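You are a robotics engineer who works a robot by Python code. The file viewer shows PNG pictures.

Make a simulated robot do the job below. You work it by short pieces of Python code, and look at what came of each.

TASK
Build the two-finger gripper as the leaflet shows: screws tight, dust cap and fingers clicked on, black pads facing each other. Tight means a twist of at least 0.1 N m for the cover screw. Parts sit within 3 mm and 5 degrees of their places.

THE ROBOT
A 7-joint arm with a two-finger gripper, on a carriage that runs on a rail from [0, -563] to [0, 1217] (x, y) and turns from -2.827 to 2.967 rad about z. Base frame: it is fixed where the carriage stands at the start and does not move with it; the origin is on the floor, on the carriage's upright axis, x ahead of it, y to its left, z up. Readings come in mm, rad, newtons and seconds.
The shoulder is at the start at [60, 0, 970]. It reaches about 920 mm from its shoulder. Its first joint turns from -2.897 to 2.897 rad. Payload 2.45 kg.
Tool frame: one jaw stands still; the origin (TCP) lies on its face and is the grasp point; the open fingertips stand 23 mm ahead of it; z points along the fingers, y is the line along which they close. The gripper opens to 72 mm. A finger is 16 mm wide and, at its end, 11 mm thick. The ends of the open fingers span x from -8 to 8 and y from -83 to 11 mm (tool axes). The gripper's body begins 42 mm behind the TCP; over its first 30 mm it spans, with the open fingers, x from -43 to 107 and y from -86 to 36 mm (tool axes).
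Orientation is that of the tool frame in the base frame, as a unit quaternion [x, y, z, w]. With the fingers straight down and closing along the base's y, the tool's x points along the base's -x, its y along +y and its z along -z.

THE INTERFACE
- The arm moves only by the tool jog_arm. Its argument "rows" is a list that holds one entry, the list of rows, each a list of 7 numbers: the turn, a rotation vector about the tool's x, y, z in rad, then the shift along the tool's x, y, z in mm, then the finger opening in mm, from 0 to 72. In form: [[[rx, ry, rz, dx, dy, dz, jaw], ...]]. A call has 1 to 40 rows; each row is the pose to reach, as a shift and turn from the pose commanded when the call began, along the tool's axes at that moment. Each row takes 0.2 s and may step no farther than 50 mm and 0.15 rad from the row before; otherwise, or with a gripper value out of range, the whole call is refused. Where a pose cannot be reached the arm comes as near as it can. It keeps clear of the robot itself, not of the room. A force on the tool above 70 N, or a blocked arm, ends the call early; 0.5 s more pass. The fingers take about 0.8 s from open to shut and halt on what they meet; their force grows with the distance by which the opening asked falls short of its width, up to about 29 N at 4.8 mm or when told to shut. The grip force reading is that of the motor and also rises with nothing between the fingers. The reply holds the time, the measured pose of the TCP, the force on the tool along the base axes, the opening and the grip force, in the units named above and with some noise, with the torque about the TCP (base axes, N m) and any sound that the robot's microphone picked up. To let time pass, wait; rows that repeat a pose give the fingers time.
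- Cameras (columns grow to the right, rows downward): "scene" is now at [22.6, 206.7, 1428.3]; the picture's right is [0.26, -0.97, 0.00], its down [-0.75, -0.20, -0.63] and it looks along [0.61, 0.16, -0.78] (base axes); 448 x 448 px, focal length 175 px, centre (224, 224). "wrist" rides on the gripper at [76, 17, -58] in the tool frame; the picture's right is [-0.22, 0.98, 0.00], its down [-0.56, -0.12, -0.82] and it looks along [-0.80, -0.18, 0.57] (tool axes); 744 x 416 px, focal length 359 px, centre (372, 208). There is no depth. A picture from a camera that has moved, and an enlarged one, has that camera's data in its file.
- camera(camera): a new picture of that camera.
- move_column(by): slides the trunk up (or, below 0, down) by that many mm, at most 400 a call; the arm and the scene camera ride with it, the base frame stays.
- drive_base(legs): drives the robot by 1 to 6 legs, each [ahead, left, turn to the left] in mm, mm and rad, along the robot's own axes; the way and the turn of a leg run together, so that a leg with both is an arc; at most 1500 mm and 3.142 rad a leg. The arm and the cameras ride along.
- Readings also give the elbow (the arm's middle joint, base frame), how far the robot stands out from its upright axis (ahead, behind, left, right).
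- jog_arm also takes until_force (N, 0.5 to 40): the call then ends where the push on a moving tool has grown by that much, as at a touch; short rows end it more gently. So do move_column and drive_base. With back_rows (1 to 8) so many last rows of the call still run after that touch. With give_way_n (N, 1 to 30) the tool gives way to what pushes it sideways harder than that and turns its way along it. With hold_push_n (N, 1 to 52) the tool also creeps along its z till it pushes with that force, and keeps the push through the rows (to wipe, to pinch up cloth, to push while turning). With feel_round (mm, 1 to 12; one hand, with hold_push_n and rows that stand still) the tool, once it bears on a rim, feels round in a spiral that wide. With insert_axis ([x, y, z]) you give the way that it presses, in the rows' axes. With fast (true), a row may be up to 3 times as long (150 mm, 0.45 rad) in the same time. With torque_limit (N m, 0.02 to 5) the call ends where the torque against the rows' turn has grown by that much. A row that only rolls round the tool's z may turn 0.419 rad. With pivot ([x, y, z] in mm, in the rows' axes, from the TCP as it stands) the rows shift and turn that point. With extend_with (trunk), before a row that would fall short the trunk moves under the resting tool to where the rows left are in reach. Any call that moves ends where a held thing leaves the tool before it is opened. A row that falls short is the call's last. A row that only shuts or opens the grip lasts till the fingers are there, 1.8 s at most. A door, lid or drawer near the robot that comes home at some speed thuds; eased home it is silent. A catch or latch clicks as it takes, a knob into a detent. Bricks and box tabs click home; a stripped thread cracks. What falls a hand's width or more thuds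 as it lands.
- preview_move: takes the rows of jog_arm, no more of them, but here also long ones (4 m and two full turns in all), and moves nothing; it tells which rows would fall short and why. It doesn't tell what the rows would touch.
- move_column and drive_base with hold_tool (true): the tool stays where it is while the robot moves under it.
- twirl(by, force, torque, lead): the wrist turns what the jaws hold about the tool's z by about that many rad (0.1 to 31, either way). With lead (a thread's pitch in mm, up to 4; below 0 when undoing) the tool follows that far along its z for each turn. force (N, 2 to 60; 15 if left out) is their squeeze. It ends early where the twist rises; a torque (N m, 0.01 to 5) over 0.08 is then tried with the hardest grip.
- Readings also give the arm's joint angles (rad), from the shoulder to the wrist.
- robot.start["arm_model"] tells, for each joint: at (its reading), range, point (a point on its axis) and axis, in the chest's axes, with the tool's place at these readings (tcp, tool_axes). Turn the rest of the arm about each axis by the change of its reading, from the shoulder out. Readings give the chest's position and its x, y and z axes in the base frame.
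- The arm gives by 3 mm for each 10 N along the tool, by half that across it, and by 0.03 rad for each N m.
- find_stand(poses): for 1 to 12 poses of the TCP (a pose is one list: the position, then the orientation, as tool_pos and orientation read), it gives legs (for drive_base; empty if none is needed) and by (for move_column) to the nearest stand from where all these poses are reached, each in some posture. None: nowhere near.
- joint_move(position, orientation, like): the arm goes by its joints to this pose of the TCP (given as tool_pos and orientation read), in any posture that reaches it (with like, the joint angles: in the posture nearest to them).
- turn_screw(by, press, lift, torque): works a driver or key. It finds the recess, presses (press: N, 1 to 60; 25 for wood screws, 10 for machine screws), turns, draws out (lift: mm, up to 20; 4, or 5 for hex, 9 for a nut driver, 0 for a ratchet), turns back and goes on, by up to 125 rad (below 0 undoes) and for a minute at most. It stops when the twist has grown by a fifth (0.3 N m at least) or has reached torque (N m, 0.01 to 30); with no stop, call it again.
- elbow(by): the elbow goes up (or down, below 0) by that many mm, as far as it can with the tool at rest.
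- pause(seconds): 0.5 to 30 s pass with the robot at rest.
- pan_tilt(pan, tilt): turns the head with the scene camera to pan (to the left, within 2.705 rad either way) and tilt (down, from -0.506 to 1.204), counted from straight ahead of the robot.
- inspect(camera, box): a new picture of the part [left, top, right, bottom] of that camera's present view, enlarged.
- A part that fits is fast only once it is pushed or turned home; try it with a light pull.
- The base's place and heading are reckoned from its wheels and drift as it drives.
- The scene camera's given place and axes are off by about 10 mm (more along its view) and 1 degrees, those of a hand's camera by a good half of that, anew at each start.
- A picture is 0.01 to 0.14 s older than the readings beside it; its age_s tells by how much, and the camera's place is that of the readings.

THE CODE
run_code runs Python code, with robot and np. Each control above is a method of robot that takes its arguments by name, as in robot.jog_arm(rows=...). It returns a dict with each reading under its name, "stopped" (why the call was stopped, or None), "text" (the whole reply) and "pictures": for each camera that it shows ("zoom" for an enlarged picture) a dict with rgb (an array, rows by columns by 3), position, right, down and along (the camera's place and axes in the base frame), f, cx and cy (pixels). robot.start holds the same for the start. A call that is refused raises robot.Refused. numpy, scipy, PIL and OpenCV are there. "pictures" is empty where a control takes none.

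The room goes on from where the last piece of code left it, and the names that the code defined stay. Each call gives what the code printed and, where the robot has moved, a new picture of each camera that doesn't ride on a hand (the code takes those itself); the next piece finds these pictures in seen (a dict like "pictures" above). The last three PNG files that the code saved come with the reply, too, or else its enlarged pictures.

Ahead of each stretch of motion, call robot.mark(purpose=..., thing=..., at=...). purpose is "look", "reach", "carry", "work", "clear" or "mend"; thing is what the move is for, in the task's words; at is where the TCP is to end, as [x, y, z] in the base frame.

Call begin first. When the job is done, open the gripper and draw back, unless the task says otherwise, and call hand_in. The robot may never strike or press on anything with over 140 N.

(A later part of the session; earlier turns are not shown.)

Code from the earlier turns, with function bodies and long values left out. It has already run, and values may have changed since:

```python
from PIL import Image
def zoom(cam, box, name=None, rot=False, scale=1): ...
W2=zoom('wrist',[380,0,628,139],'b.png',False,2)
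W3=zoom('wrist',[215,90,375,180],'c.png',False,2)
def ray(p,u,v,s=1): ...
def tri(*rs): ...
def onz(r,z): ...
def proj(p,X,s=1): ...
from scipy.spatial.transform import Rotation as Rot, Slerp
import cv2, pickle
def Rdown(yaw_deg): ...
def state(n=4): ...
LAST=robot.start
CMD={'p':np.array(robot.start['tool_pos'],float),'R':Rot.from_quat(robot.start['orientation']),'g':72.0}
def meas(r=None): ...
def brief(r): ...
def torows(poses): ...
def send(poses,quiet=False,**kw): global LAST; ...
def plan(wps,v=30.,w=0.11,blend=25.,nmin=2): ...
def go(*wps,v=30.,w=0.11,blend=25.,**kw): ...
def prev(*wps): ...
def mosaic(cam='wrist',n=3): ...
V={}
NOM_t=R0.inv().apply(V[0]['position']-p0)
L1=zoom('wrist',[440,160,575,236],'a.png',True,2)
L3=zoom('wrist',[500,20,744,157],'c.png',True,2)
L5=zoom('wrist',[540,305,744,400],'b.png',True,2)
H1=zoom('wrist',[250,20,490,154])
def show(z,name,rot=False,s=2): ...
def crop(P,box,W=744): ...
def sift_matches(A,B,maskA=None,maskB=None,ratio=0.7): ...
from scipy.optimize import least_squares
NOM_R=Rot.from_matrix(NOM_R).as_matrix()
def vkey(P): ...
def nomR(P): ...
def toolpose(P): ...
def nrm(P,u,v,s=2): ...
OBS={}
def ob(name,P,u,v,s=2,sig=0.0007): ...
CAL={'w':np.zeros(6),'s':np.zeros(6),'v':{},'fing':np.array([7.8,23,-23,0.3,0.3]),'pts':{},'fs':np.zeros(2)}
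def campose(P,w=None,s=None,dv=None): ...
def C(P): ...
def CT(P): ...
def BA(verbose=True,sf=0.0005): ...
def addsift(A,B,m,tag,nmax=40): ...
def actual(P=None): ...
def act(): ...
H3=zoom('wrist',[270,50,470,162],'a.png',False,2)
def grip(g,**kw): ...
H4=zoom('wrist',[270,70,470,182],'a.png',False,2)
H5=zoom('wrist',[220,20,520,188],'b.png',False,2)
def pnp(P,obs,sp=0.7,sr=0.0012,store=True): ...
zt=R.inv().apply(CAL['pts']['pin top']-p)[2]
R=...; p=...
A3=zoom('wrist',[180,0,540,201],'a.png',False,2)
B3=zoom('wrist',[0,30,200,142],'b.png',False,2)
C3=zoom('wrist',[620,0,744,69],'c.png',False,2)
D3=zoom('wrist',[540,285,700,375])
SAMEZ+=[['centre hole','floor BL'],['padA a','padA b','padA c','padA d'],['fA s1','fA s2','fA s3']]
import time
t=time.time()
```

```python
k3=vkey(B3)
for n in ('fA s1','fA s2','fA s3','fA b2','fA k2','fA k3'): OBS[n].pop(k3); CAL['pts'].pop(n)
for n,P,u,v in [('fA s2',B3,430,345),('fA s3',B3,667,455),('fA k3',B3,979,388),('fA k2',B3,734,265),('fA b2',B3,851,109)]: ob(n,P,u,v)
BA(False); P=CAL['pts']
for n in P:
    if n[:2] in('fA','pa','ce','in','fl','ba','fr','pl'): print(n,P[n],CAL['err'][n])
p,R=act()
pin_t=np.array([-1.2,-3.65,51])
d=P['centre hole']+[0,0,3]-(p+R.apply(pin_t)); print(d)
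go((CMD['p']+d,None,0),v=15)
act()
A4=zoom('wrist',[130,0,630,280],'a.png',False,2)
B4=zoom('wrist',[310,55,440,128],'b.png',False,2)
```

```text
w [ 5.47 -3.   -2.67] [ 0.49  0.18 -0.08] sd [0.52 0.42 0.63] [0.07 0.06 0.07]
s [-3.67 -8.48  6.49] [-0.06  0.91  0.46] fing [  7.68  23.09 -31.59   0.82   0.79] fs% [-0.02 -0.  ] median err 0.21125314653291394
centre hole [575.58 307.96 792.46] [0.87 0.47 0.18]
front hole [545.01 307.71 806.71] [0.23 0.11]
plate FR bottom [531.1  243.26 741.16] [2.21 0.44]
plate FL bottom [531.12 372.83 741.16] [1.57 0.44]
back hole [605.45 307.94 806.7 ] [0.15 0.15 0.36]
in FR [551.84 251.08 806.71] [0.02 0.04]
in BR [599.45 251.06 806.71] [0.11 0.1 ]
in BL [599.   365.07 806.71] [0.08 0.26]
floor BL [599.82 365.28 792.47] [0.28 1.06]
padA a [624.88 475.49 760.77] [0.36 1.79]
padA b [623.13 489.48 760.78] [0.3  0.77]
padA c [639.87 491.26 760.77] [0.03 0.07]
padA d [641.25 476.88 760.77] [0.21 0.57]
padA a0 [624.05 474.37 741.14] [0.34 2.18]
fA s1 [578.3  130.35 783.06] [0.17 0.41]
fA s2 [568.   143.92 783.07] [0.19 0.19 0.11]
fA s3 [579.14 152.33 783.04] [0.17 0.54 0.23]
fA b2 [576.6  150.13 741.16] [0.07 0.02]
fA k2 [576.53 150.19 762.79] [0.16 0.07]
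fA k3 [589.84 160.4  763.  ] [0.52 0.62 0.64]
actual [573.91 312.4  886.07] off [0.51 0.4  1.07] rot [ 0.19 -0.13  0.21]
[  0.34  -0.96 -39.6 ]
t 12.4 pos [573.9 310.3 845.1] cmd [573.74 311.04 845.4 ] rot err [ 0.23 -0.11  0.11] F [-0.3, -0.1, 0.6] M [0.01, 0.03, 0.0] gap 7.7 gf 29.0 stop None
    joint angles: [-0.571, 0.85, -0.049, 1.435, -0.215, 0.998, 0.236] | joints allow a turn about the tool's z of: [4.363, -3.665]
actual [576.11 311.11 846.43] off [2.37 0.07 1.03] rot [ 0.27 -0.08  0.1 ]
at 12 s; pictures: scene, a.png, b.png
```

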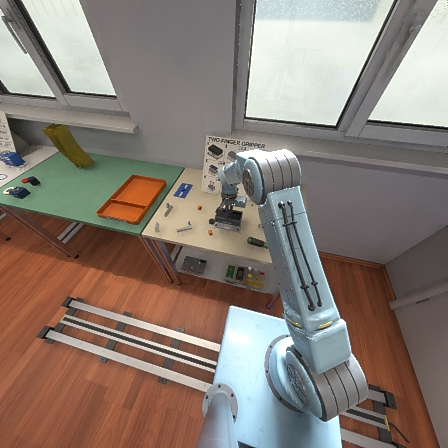

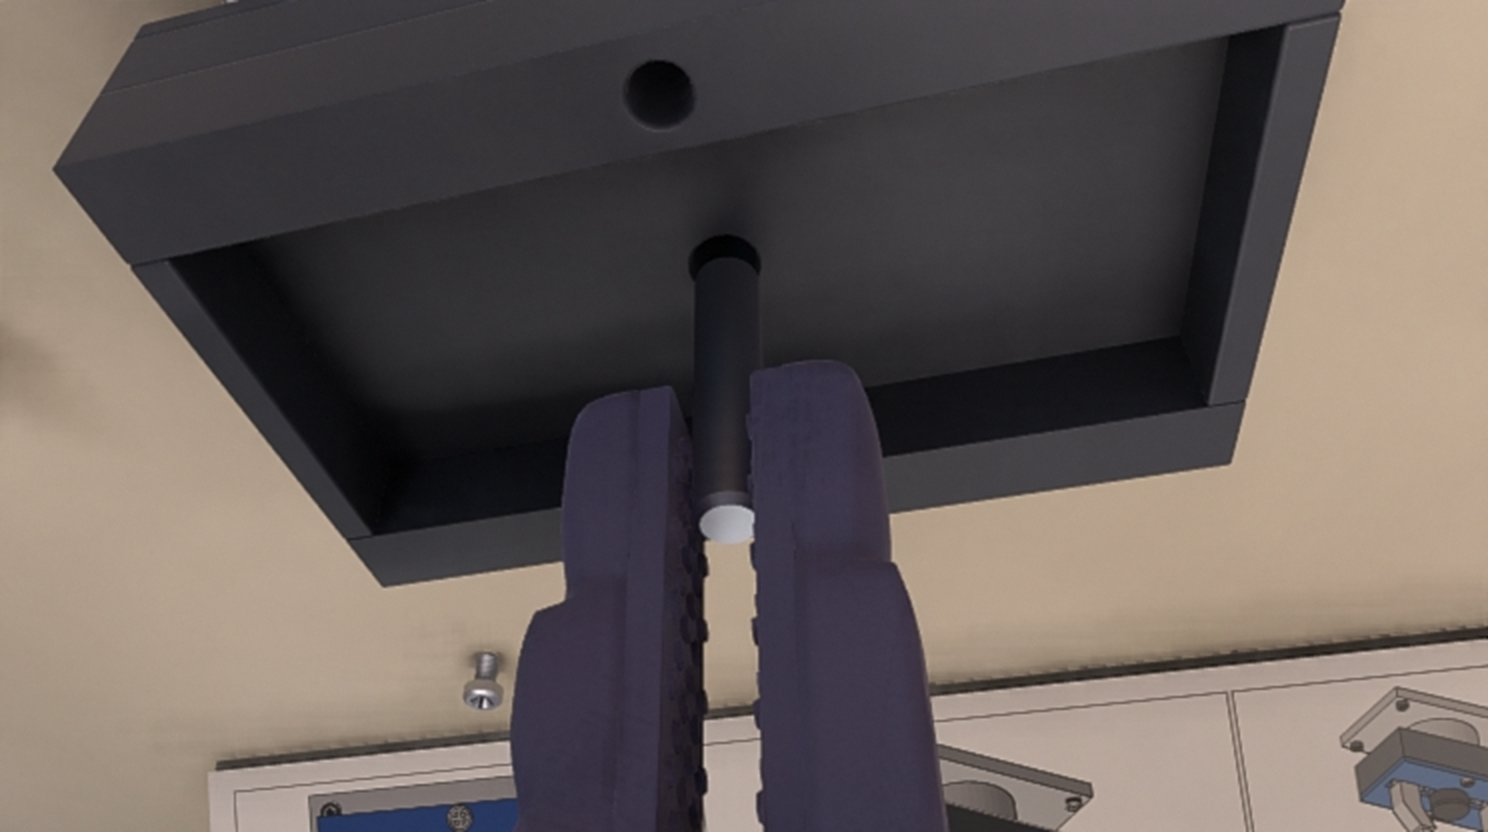

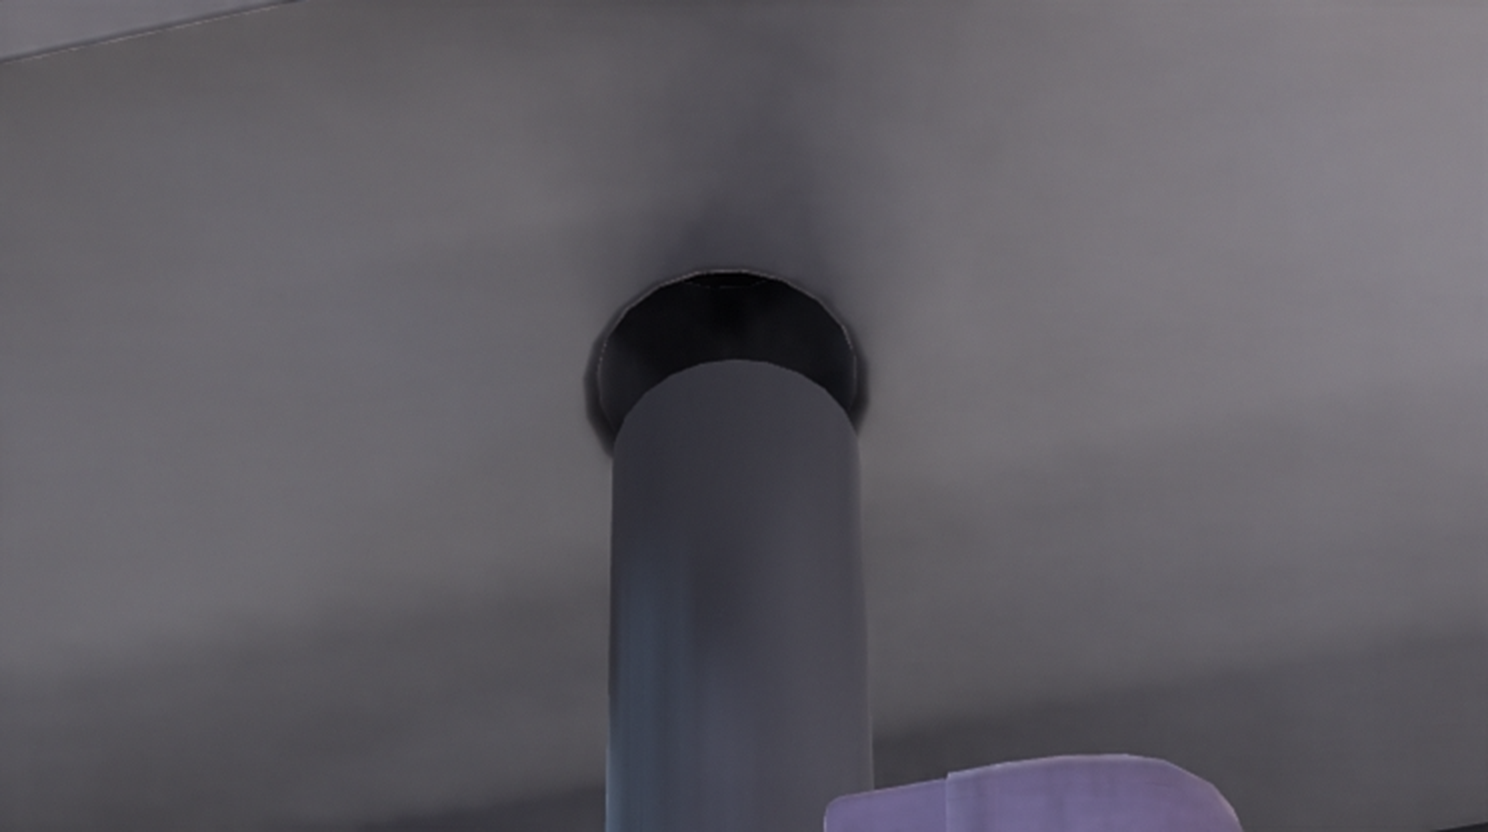

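```python
o4=[('front hole',A4,659,94),('house top FR',A4,52,169),('house top BR',A4,384,587),('house top BL',A4,1232,463),('in FR',A4,170,260),('in BR',A4,372,535),('in BL',A4,1209,405),('floor BL',A4,1180,336),('centre hole',B4,727,388),('screw1',A4,483,701)]
p,R=pnp(A4,o4,sp=1.0); print(p, p-CMD['p'], R.inv().apply(P['centre hole']-p))
for o in o4: ob(*o)
ob('in FL',A4,1288,24); ob('in FL',W2,739,519); SAMEZ[1].append('in FL')
BA(False); p,R=act(); print(P['centre hole'],R.inv().apply(P['centre hole']-p))
for k,v in CAL['v'].items(): print(np.array(k),v[:3],np.degrees(v[3:]))
```

```text
pnp dv [-1.11  0.07 -0.95] [ 0.02 -0.03  0.09] res [-2.13 -2.6   0.44 -0.3  -0.34  1.18 -0.04  0.7  -0.03  1.05  2.97  0.33 -0.65  0.9   0.25 -0.09  0.52 -0.01 -0.21 -0.65]
[575.   311.18 845.47] [1.26 0.14 0.07] [-0.46 -3.5  52.99]
w [ 5.44 -2.96 -2.61] [0.43 0.16 0.04] sd [0.52 0.42 0.63] [0.06 0.06 0.06]
s [-3.77 -8.18  6.19] [0.02 0.93 0.57] fing [  7.64  23.1  -31.57   0.82   0.8 ] fs% [-0.01 -0.  ] median err 0.22062368710713665
actual [575.59 311.21 845.93] off [1.85 0.17 0.53] rot [ 0.27 -0.05  0.13]
[575.89 308.03 793.46] [-0.24 -3.42 52.46]
[ 271.   273.8 1161.2] [0.39 0.38 0.03] [ 0.07 -0.    0.05]
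[ 425.9  107.  1038.8] [-0.68 -0.09 -0.19] [-0.   -0.   -0.03]
[530.7  70.2 889.4] [ 0.56 -0.13  0.19] [-0.03  0.05  0.01]
[526.9  68.2 857. ] [ 0.22  0.19 -0.31] [-0. -0.  0.]
[526.9  68.2 856.9] [ 0.37 -0.94 -1.07] [-0.05  0.01  0.09]
[526.3  67.  885.5] [-0.19 -0.26  0.24] [-0.07 -0.03  0.12]
[498.6 329.  943.6] [ 0.03 -0.43  0.77] [-0.02 -0.06 -0.05]
[500.5 327.5 904.4] [-0.52  0.1  -0.49] [-0.01  0.03  0.03]
at 12 s; pictures: none, as the robot has not moved
```

```python
def line(d,step=2.0,first=None,g=None):
    g=CMD['g'] if g is None else g
    p=CMD['p'].copy(); out=[]
    if first is not None: p=p+np.array(first,float); out.append((p.copy(),CMD['R'],g))
    n=int(np.ceil(np.linalg.norm(d)/step))
    return out+[(p+np.array(d,float)*(i+1)/n,CMD['R'],g) for i in range(n)]
cmd0=CMD['p'].copy()
r=send(line([0,0,-19],1.6,first=[-0.4,-0.15,-0.5]),until_force=6)
act()
A5=zoom('wrist',[220,20,520,188],'a.png',False,2)
```

```text
t 15.4 pos [573.7 310.3 830.1] cmd [573.7 310.3 830.1] rot err [ 0.23 -0.11  0.11] F [1.0, -0.4, 1.1] M [0.02, 0.0, 0.02] gap 7.7 gf 28.6 stop stopped in row 13: the force on the tool changed by as much as was asked; the commanded pose now lies on the row's line, as far along as the tool got
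    joint angles: [-0.571, 0.867, -0.047, 1.447, -0.204, 0.962, 0.248] | joints allow a turn about the tool's z of: [4.363, -3.84] | stopped in row 13: the force on the tool changed by as much as was asked; the commanded pose now lies on the row's line, as far along as the tool got
actual [574.35 312.32 833.02] off [0.65 2.02 2.92] rot [ 0.31 -0.09  0.23]
at 15 s; pictures: scene, a.png
```

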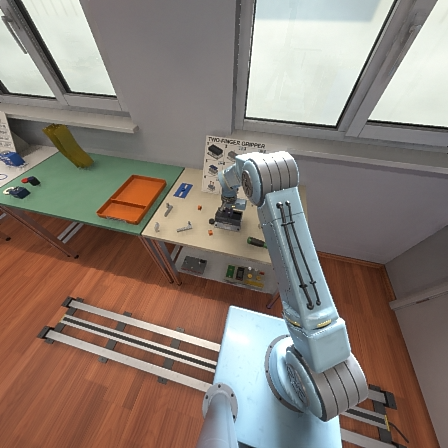

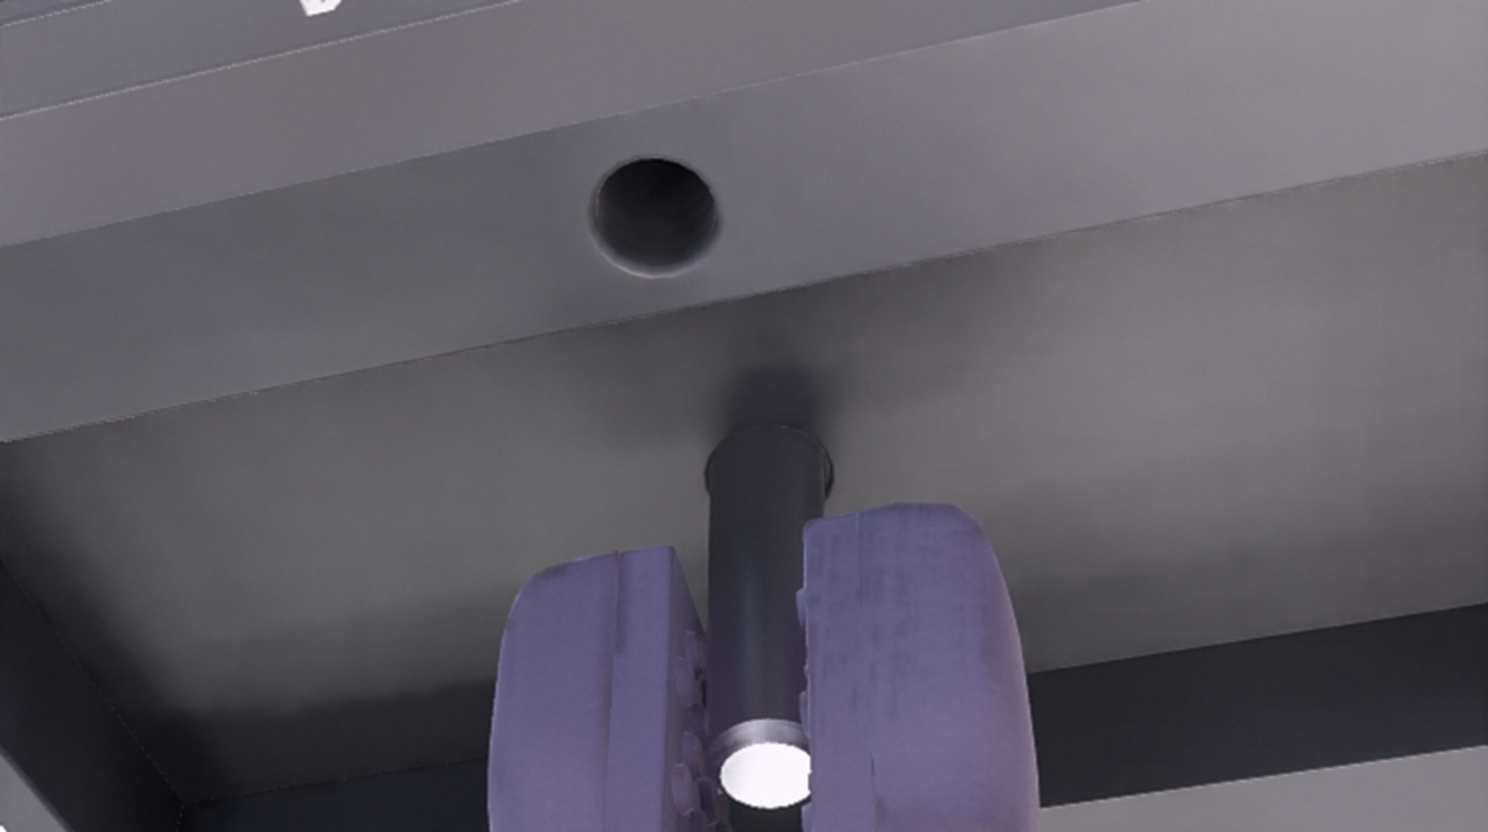

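```python
READ={}
def rq(e): return (Rot.from_rotvec(e,degrees=True)*Rdown(0)).as_matrix()
for Pp,p,e in [(V[0],[346.5,257,1103.2],[0,0,0]),(V[1],[499.3,88.3,978.7],[0,.115,0]),(V[2],[606.2,53.3,830.2],[.23,-.115,.115]),(H3,[601.2,50.7,797.1],[.23,-.115,.115]),(V[3],[573.5,311.6,885.0],[.23,-.115,.115]),(A4,[573.9,310.3,845.1],[.23,-.115,.115]),(A5,[573.7,310.3,830.1],[.23,-.115,.115])]:
    READ[vkey(Pp)]=(np.array(p,float),rq(e))
    a,Rm=toolpose(Pp); print(a-p,(Rot.from_matrix(Rm)*Rdown(0).inv()).as_rotvec(degrees=True)-e)
def toolpose(P):
    if vkey(P) in READ: return READ[vkey(P)]
    Rt=nomR(P)@NOM_R.T; return P['position']-Rt@NOM_t,Rt
def reg(P):
    if np.linalg.norm(P['position']-meas()[0])<130: READ[vkey(P)]=(meas()[0],meas()[1].as_matrix())
    return P
_zoom=zoom;_mosaic=mosaic
def zoom(*a,**k): return reg(_zoom(*a,**k))
def mosaic(*a,**k): return reg(_mosaic(*a,**k))
def actual(P=None):
    P=P or reg(robot.camera(camera='wrist')['pictures']['wrist'])
    p,R=toolpose(P); dv=CAL['v'].get(vkey(P),np.zeros(6))
    return p+dv[:3],Rot.from_rotvec(dv[3:])*Rot.from_matrix(R)
CAL['v']={}
BA(False)
for k,v in CAL['v'].items(): print(np.array(k),v[:3],np.degrees(v[3:]))
for n in ('centre hole','front hole','back hole','plate FR bottom','screw1'): print(n,P[n])
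```

```text
[0. 0. 0.] [0. 0. 0.]
[2.01 2.1  1.92] [ 0.09 -0.    0.09]
[0.13 0.55 1.24] [ 0.08  0.02 -0.01]
[1.28 1.02 1.91] [-0.06  0.07  0.  ]
[0.76 1.14 0.65] [-0.02  0.03  0.13]
[2.21 0.81 1.33] [ 0.04  0.03 -0.01]
[0.65 2.02 2.92] [0.08 0.03 0.12]
w [ 5.43 -3.02 -3.09] [0.59 0.21 0.08] sd [0.52 0.42 0.63] [0.06 0.06 0.06]
s [-4.   -9.26  6.59] [-0.09  0.89  0.65] fing [  7.63  23.08 -31.74   0.85   0.81] fs% [-0.02 -0.  ] median err 0.22863006026331362
[ 271.   273.8 1161.2] [-0.18 -0.3  -0.18] [ 0.01  0.03 -0.03]
[ 425.9  107.  1038.8] [0.23 0.73 0.3 ] [ 0.07 -0.06  0.04]
[530.7  70.2 889.4] [-0.48 -0.56 -0.1 ] [-0.    0.06 -0.03]
[526.9  68.2 857. ] [ 0.33  0.16 -0.18] [-0.   -0.01  0.01]
[498.6 329.  943.6] [-0.31 -0.13  0.42] [-0.06 -0.03  0.02]
[500.5 327.5 904.4] [ 0.42  0.12 -0.26] [ 0.01  0.01 -0.01]
centre hole [574.6  307.35 792.38]
front hole [544.73 307.25 806.04]
back hole [604.78 307.2  806.04]
plate FR bottom [530.39 242.87 740.28]
screw1 [724.33 207.73 754.29]
at 15 s; pictures: none, as the robot has not moved
```

```python
PB=np.array([-1.1,1.0,-1.2])
def toolpose(P):
    Rt=nomR(P)@NOM_R.T; p=P['position']-Rt@(NOM_t+PB)
    if vkey(P) in READ:
        p2,R2=READ[vkey(P)]; return (p+p2)/2,Rot.from_matrix(np.array([Rt,R2])).mean().as_matrix()
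    return p,Rt
CAL['v']={}; BA(False)
for k,v in CAL['v'].items(): print(np.array(k),v[:3],np.degrees(v[3:]))
print('pinion',onz(ray(C(L3),703,311,2),753), onz(ray(C(A3),708,512,2),753))
LP=np.array([P[n] for n in P if n.startswith('_')]); c0=LP.mean(0); nn=np.linalg.svd(LP-c0)[2][2]
LP=LP[abs((LP-c0)@nn)<2.5]; c0=LP.mean(0); nn=np.linalg.svd(LP-c0)[2][2]; print(c0,nn,np.std((LP-c0)@nn))
eu=np.cross(nn,[0,0,1]); eu/=np.linalg.norm(eu); eu*=-np.sign(eu[1]); ev=np.cross(nn,eu); ev*=-np.sign(ev[2])
def rect(Pc,o,e1,e2,w,h,k):
    uu,vv=np.meshgrid((np.arange(int(w*k))+.5)/k,(np.arange(int(h*k))+.5)/k)
    d=np.array(o,float)+uu[...,None]*np.array(e1,float)+vv[...,None]*np.array(e2,float)-Pc['position']; zz=d@Pc['along']
    return cv2.remap(Pc['rgb'],(Pc['cx']-.5+Pc['f']*(d@Pc['right'])/zz).astype('f4'),(Pc['cy']-.5+Pc['f']*(d@Pc['down'])/zz).astype('f4'),cv2.INTER_CUBIC)
def leaf(Pp,u,v,w,h,k):
    Pc=C(Pp); o,d=ray(Pc,u,v,2); X=o+d*((c0-o)@nn)/(d@nn)
    return rect(Pc,X-eu*w/2-ev*h/2,eu,ev,w,h,k)
Image.fromarray(leaf(L1,1488-785,832-405,110,80,12)).save('a.png')
Image.fromarray(leaf(L5,1488-1080,832-490,100,66,14)).save('b.png')
Image.fromarray(leaf(D3,1488-800,832-400,70,70,16)).save('c.png')
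```

```text
w [ 5.42 -3.   -2.83] [0.51 0.18 0.06] sd [0.52 0.42 0.63] [0.06 0.06 0.06]
s [-4.39 -9.2   5.79] [-0.04  0.91  0.61] fing [  7.64  23.09 -31.64   0.83   0.8 ] fs% [-0.02 -0.  ] median err 0.22327038201119767
[ 271.   273.8 1161.2] [ 0.11  0.04 -0.07] [0.04 0.01 0.01]
[ 425.9  107.  1038.8] [-0.22  0.32  0.06] [ 0.03 -0.03  0.  ]
[530.7  70.2 889.4] [ 0.03 -0.35  0.05] [-0.02  0.06 -0.01]
[526.9  68.2 857. ] [ 0.28  0.17 -0.25] [-0.   -0.01  0.  ]
[498.6 329.  943.6] [-0.14 -0.28  0.59] [-0.04 -0.05 -0.01]
[500.5 327.5 904.4] [-0.05  0.1  -0.38] [0.   0.02 0.01]
pinion [652.55 275.49 753.  ] [655.64 275.33 753.  ]
[821.88 313.49 844.61] [-0.87  0.02  0.5 ] 0.5604908819755191
at 15 s; pictures: a.png, b.png, c.png
```

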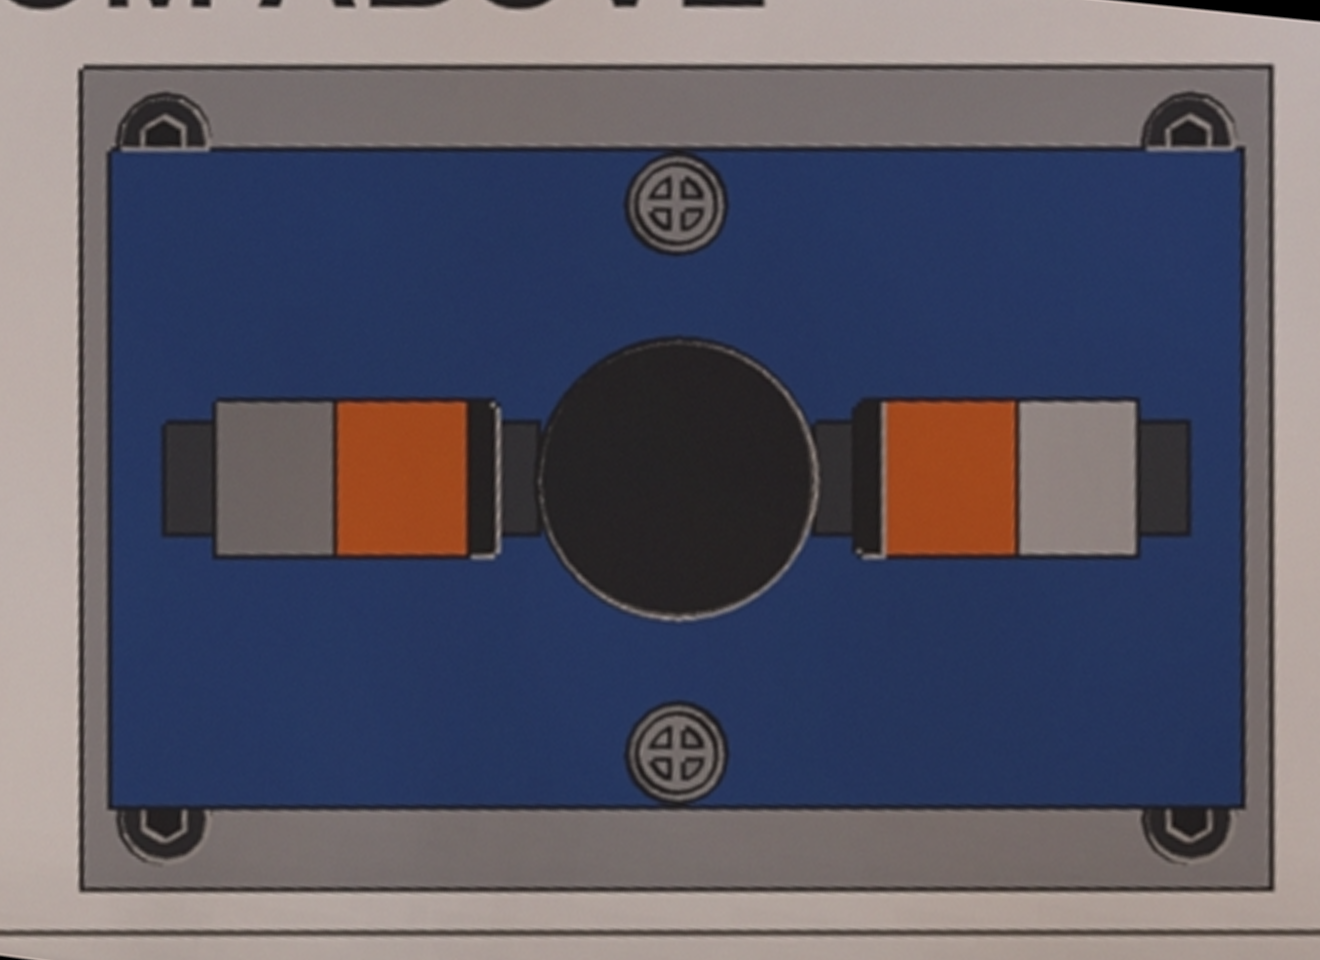

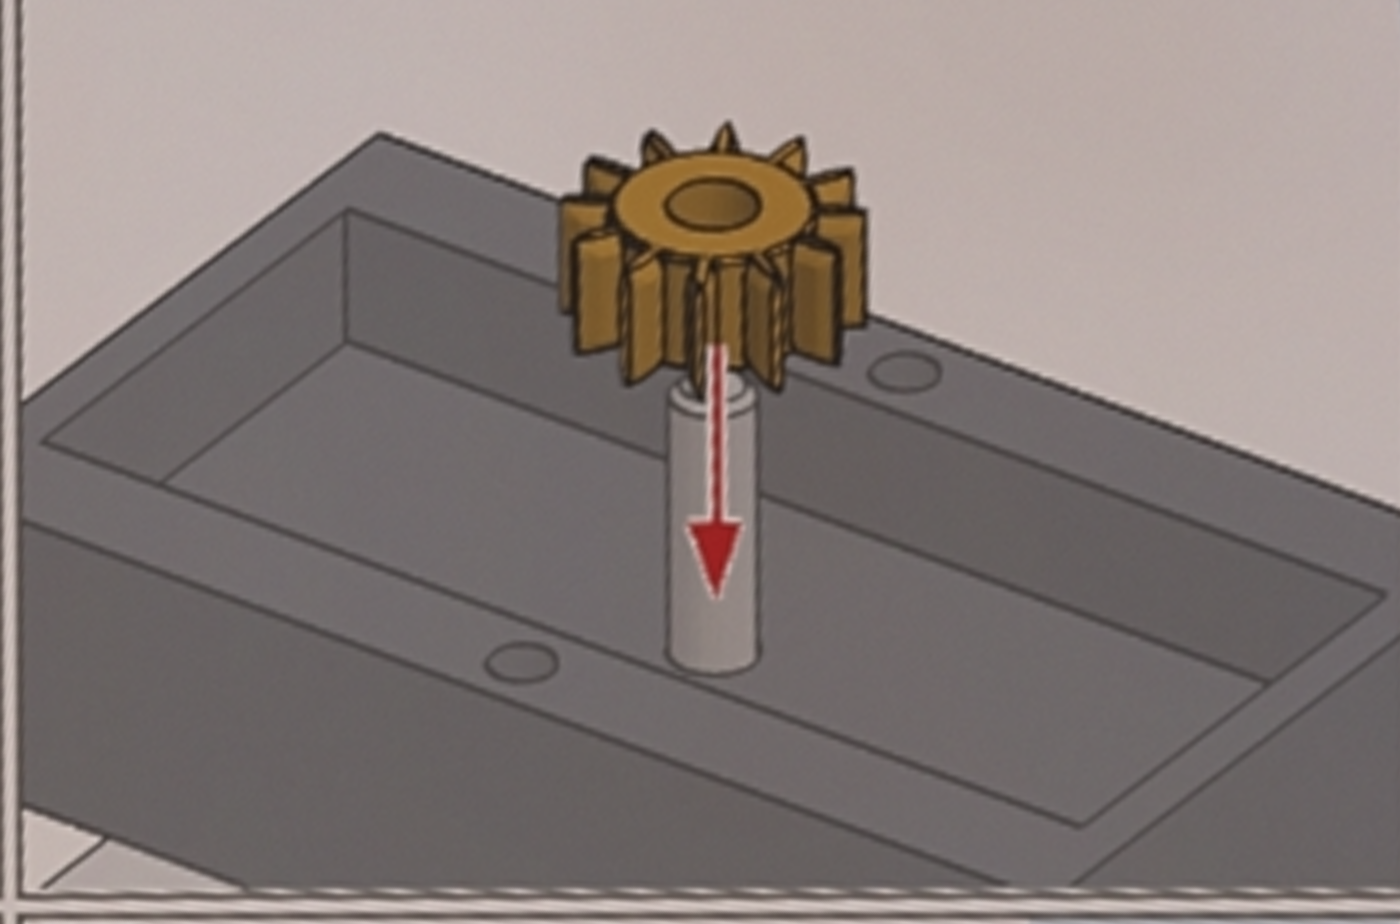

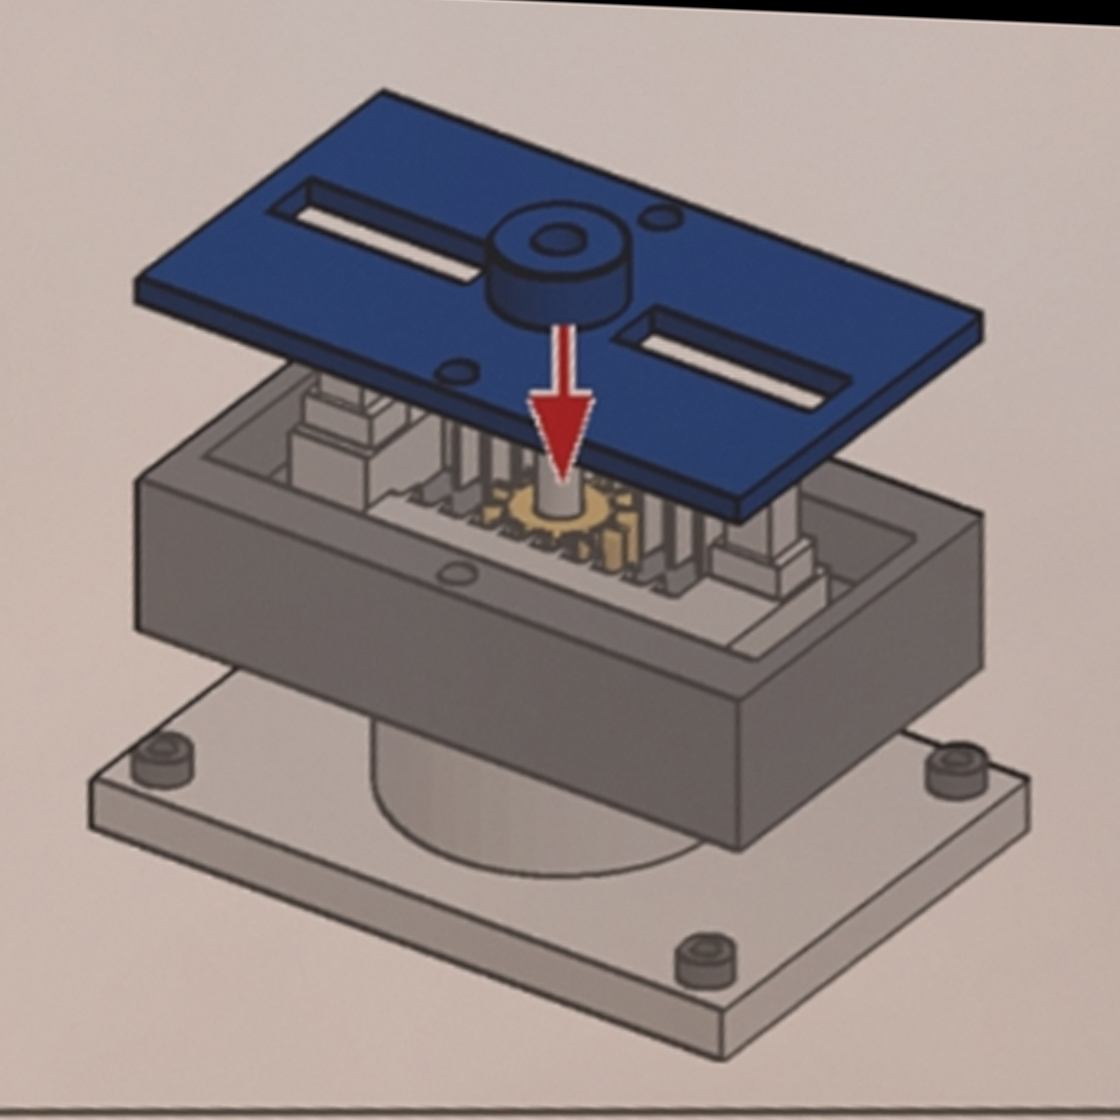

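```python
CMD['p']=np.array([573.34,310.89,830.6])
def send(poses,quiet=False,**kw):
    global LAST
    p0=CMD['p'].copy(); m0=meas()[0]; R0=CMD['R']
    r=robot.jog_arm(rows=[torows(poses)],**kw); LAST=r
    CMD['p']=np.array(poses[-1][0],float);CMD['R']=poses[-1][1];CMD['g']=poses[-1][2]
    pm,Rm=meas(r)
    if 'hold_push_n' in kw or 'give_way_n' in kw:
        CMD['p']=pm+[0.2,0.8,0.3]
        if (Rm*CMD['R'].inv()).magnitude()>0.02: CMD['R']=Rm
    elif r['stopped']:
        pts=np.array([p0]+[q[0] for q in poses]); D=np.concatenate([np.linspace(pts[i],pts[i+1],20) for i in range(len(pts)-1)])
        CMD['p']=D[np.argmin(np.linalg.norm(D-(pm+[0.2,0.8,0.3]),axis=1))]
        if (Rm*CMD['R'].inv()).magnitude()>0.02: CMD['R']=Rm
    if not quiet: brief(r)
    return r
def ty(R=None): return (R if R is not None else CMD['R']).apply([0,1,0])
def tx(R=None): return (R if R is not None else CMD['R']).apply([1,0,0])
robot.mark(purpose='clear',thing='shaft pin',at=[573,312,865])
send([(CMD['p']+0.8*ty(),CMD['R'],18)])
robot.mark(purpose='reach',thing='pinion',at=[640,279,768])
p=CMD['p'].copy()
go((p+[0,0.5,42],None,26),([640,279,862],Rdown(75),40),([640,279,835],None,40),blend=15)
act()
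V[4]=mosaic(); show(V[4],'a.png',s=2/3)
A6=zoom('wrist',[270,0,430,90],'b.png',False,2)
```

```text
t 16.1 pos [572.7 310.6 831.1] cmd [573.34 311.69 830.6 ] rot err [ 0.23 -0.11  0.11] F [0.1, 0.5, 0.7] M [0.01, -0.05, 0.0] gap 17.5 gf 0.1 stop None
    joint angles: [-0.572, 0.867, -0.047, 1.45, -0.202, 0.96, 0.251] | joints allow a turn about the tool's z of: [4.363, -3.84]
t 19.9 pos [639.4 277.7 833.9] cmd [640. 279. 835.] rot err [0.09 0.07 0.05] F [0.9, 0.3, 0.3] M [-0.05, -0.02, 0.03] gap 39.3 gf 0.0 stop None
    joint angles: [-0.323, 0.977, 0.246, 1.213, -0.559, 1.15, -1.021] | joints allow a turn about the tool's z of: [5.585, -2.269]
actual [639.76 277.74 834.42] off [-0.24 -1.26 -0.58] rot [0.01 0.11 0.02]
at 20 s; pictures: scene, a.png, b.png
```

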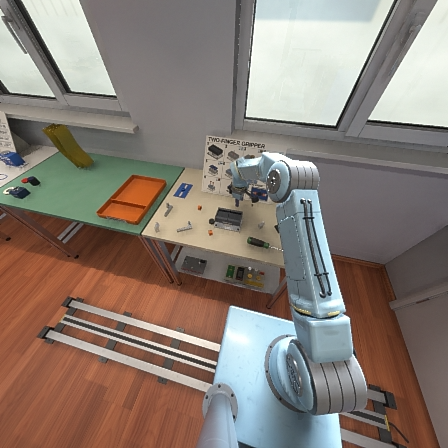

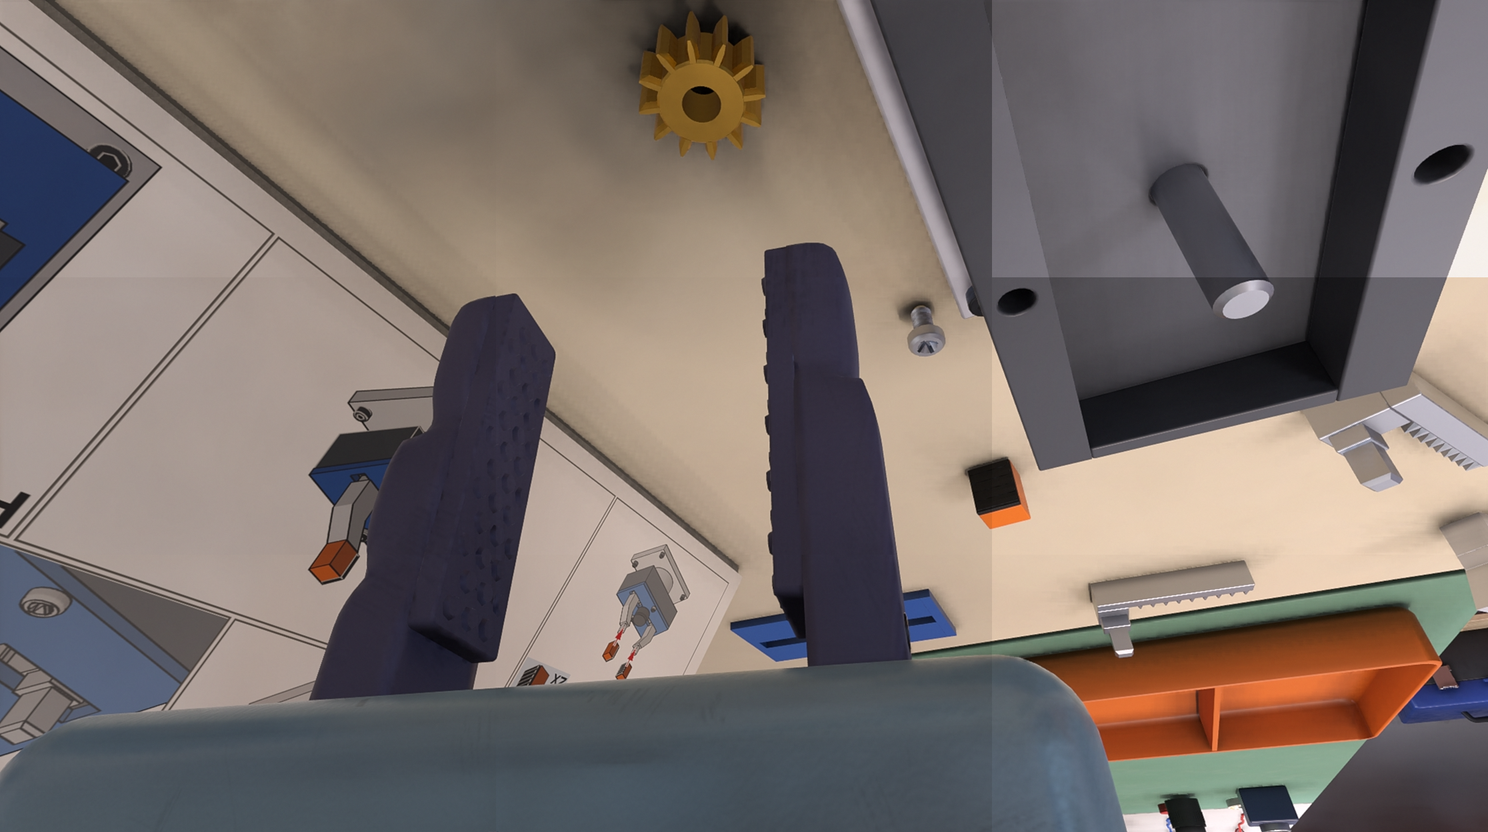

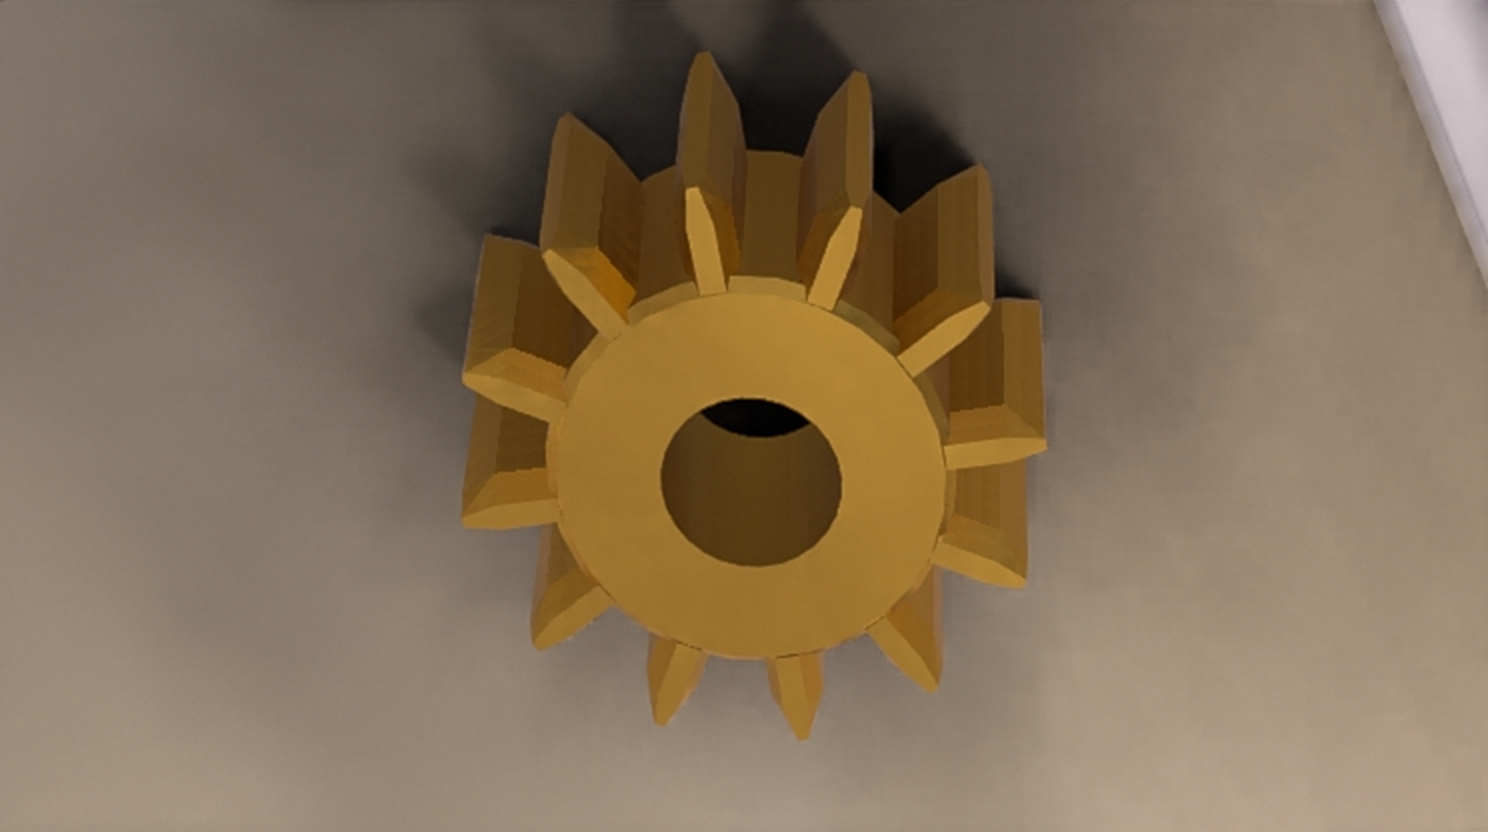

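```python
B6=zoom('wrist',[440,60,744,275],'a.png',False,2)
C6=zoom('wrist',[520,180,744,335],'b.png',False,2)
show(crop(L3,(250,80,450,210)),'c.png'); L3c=crop(L3,(250,80,450,210))
```

```text
at 20 s; pictures: a.png, b.png, c.png
```

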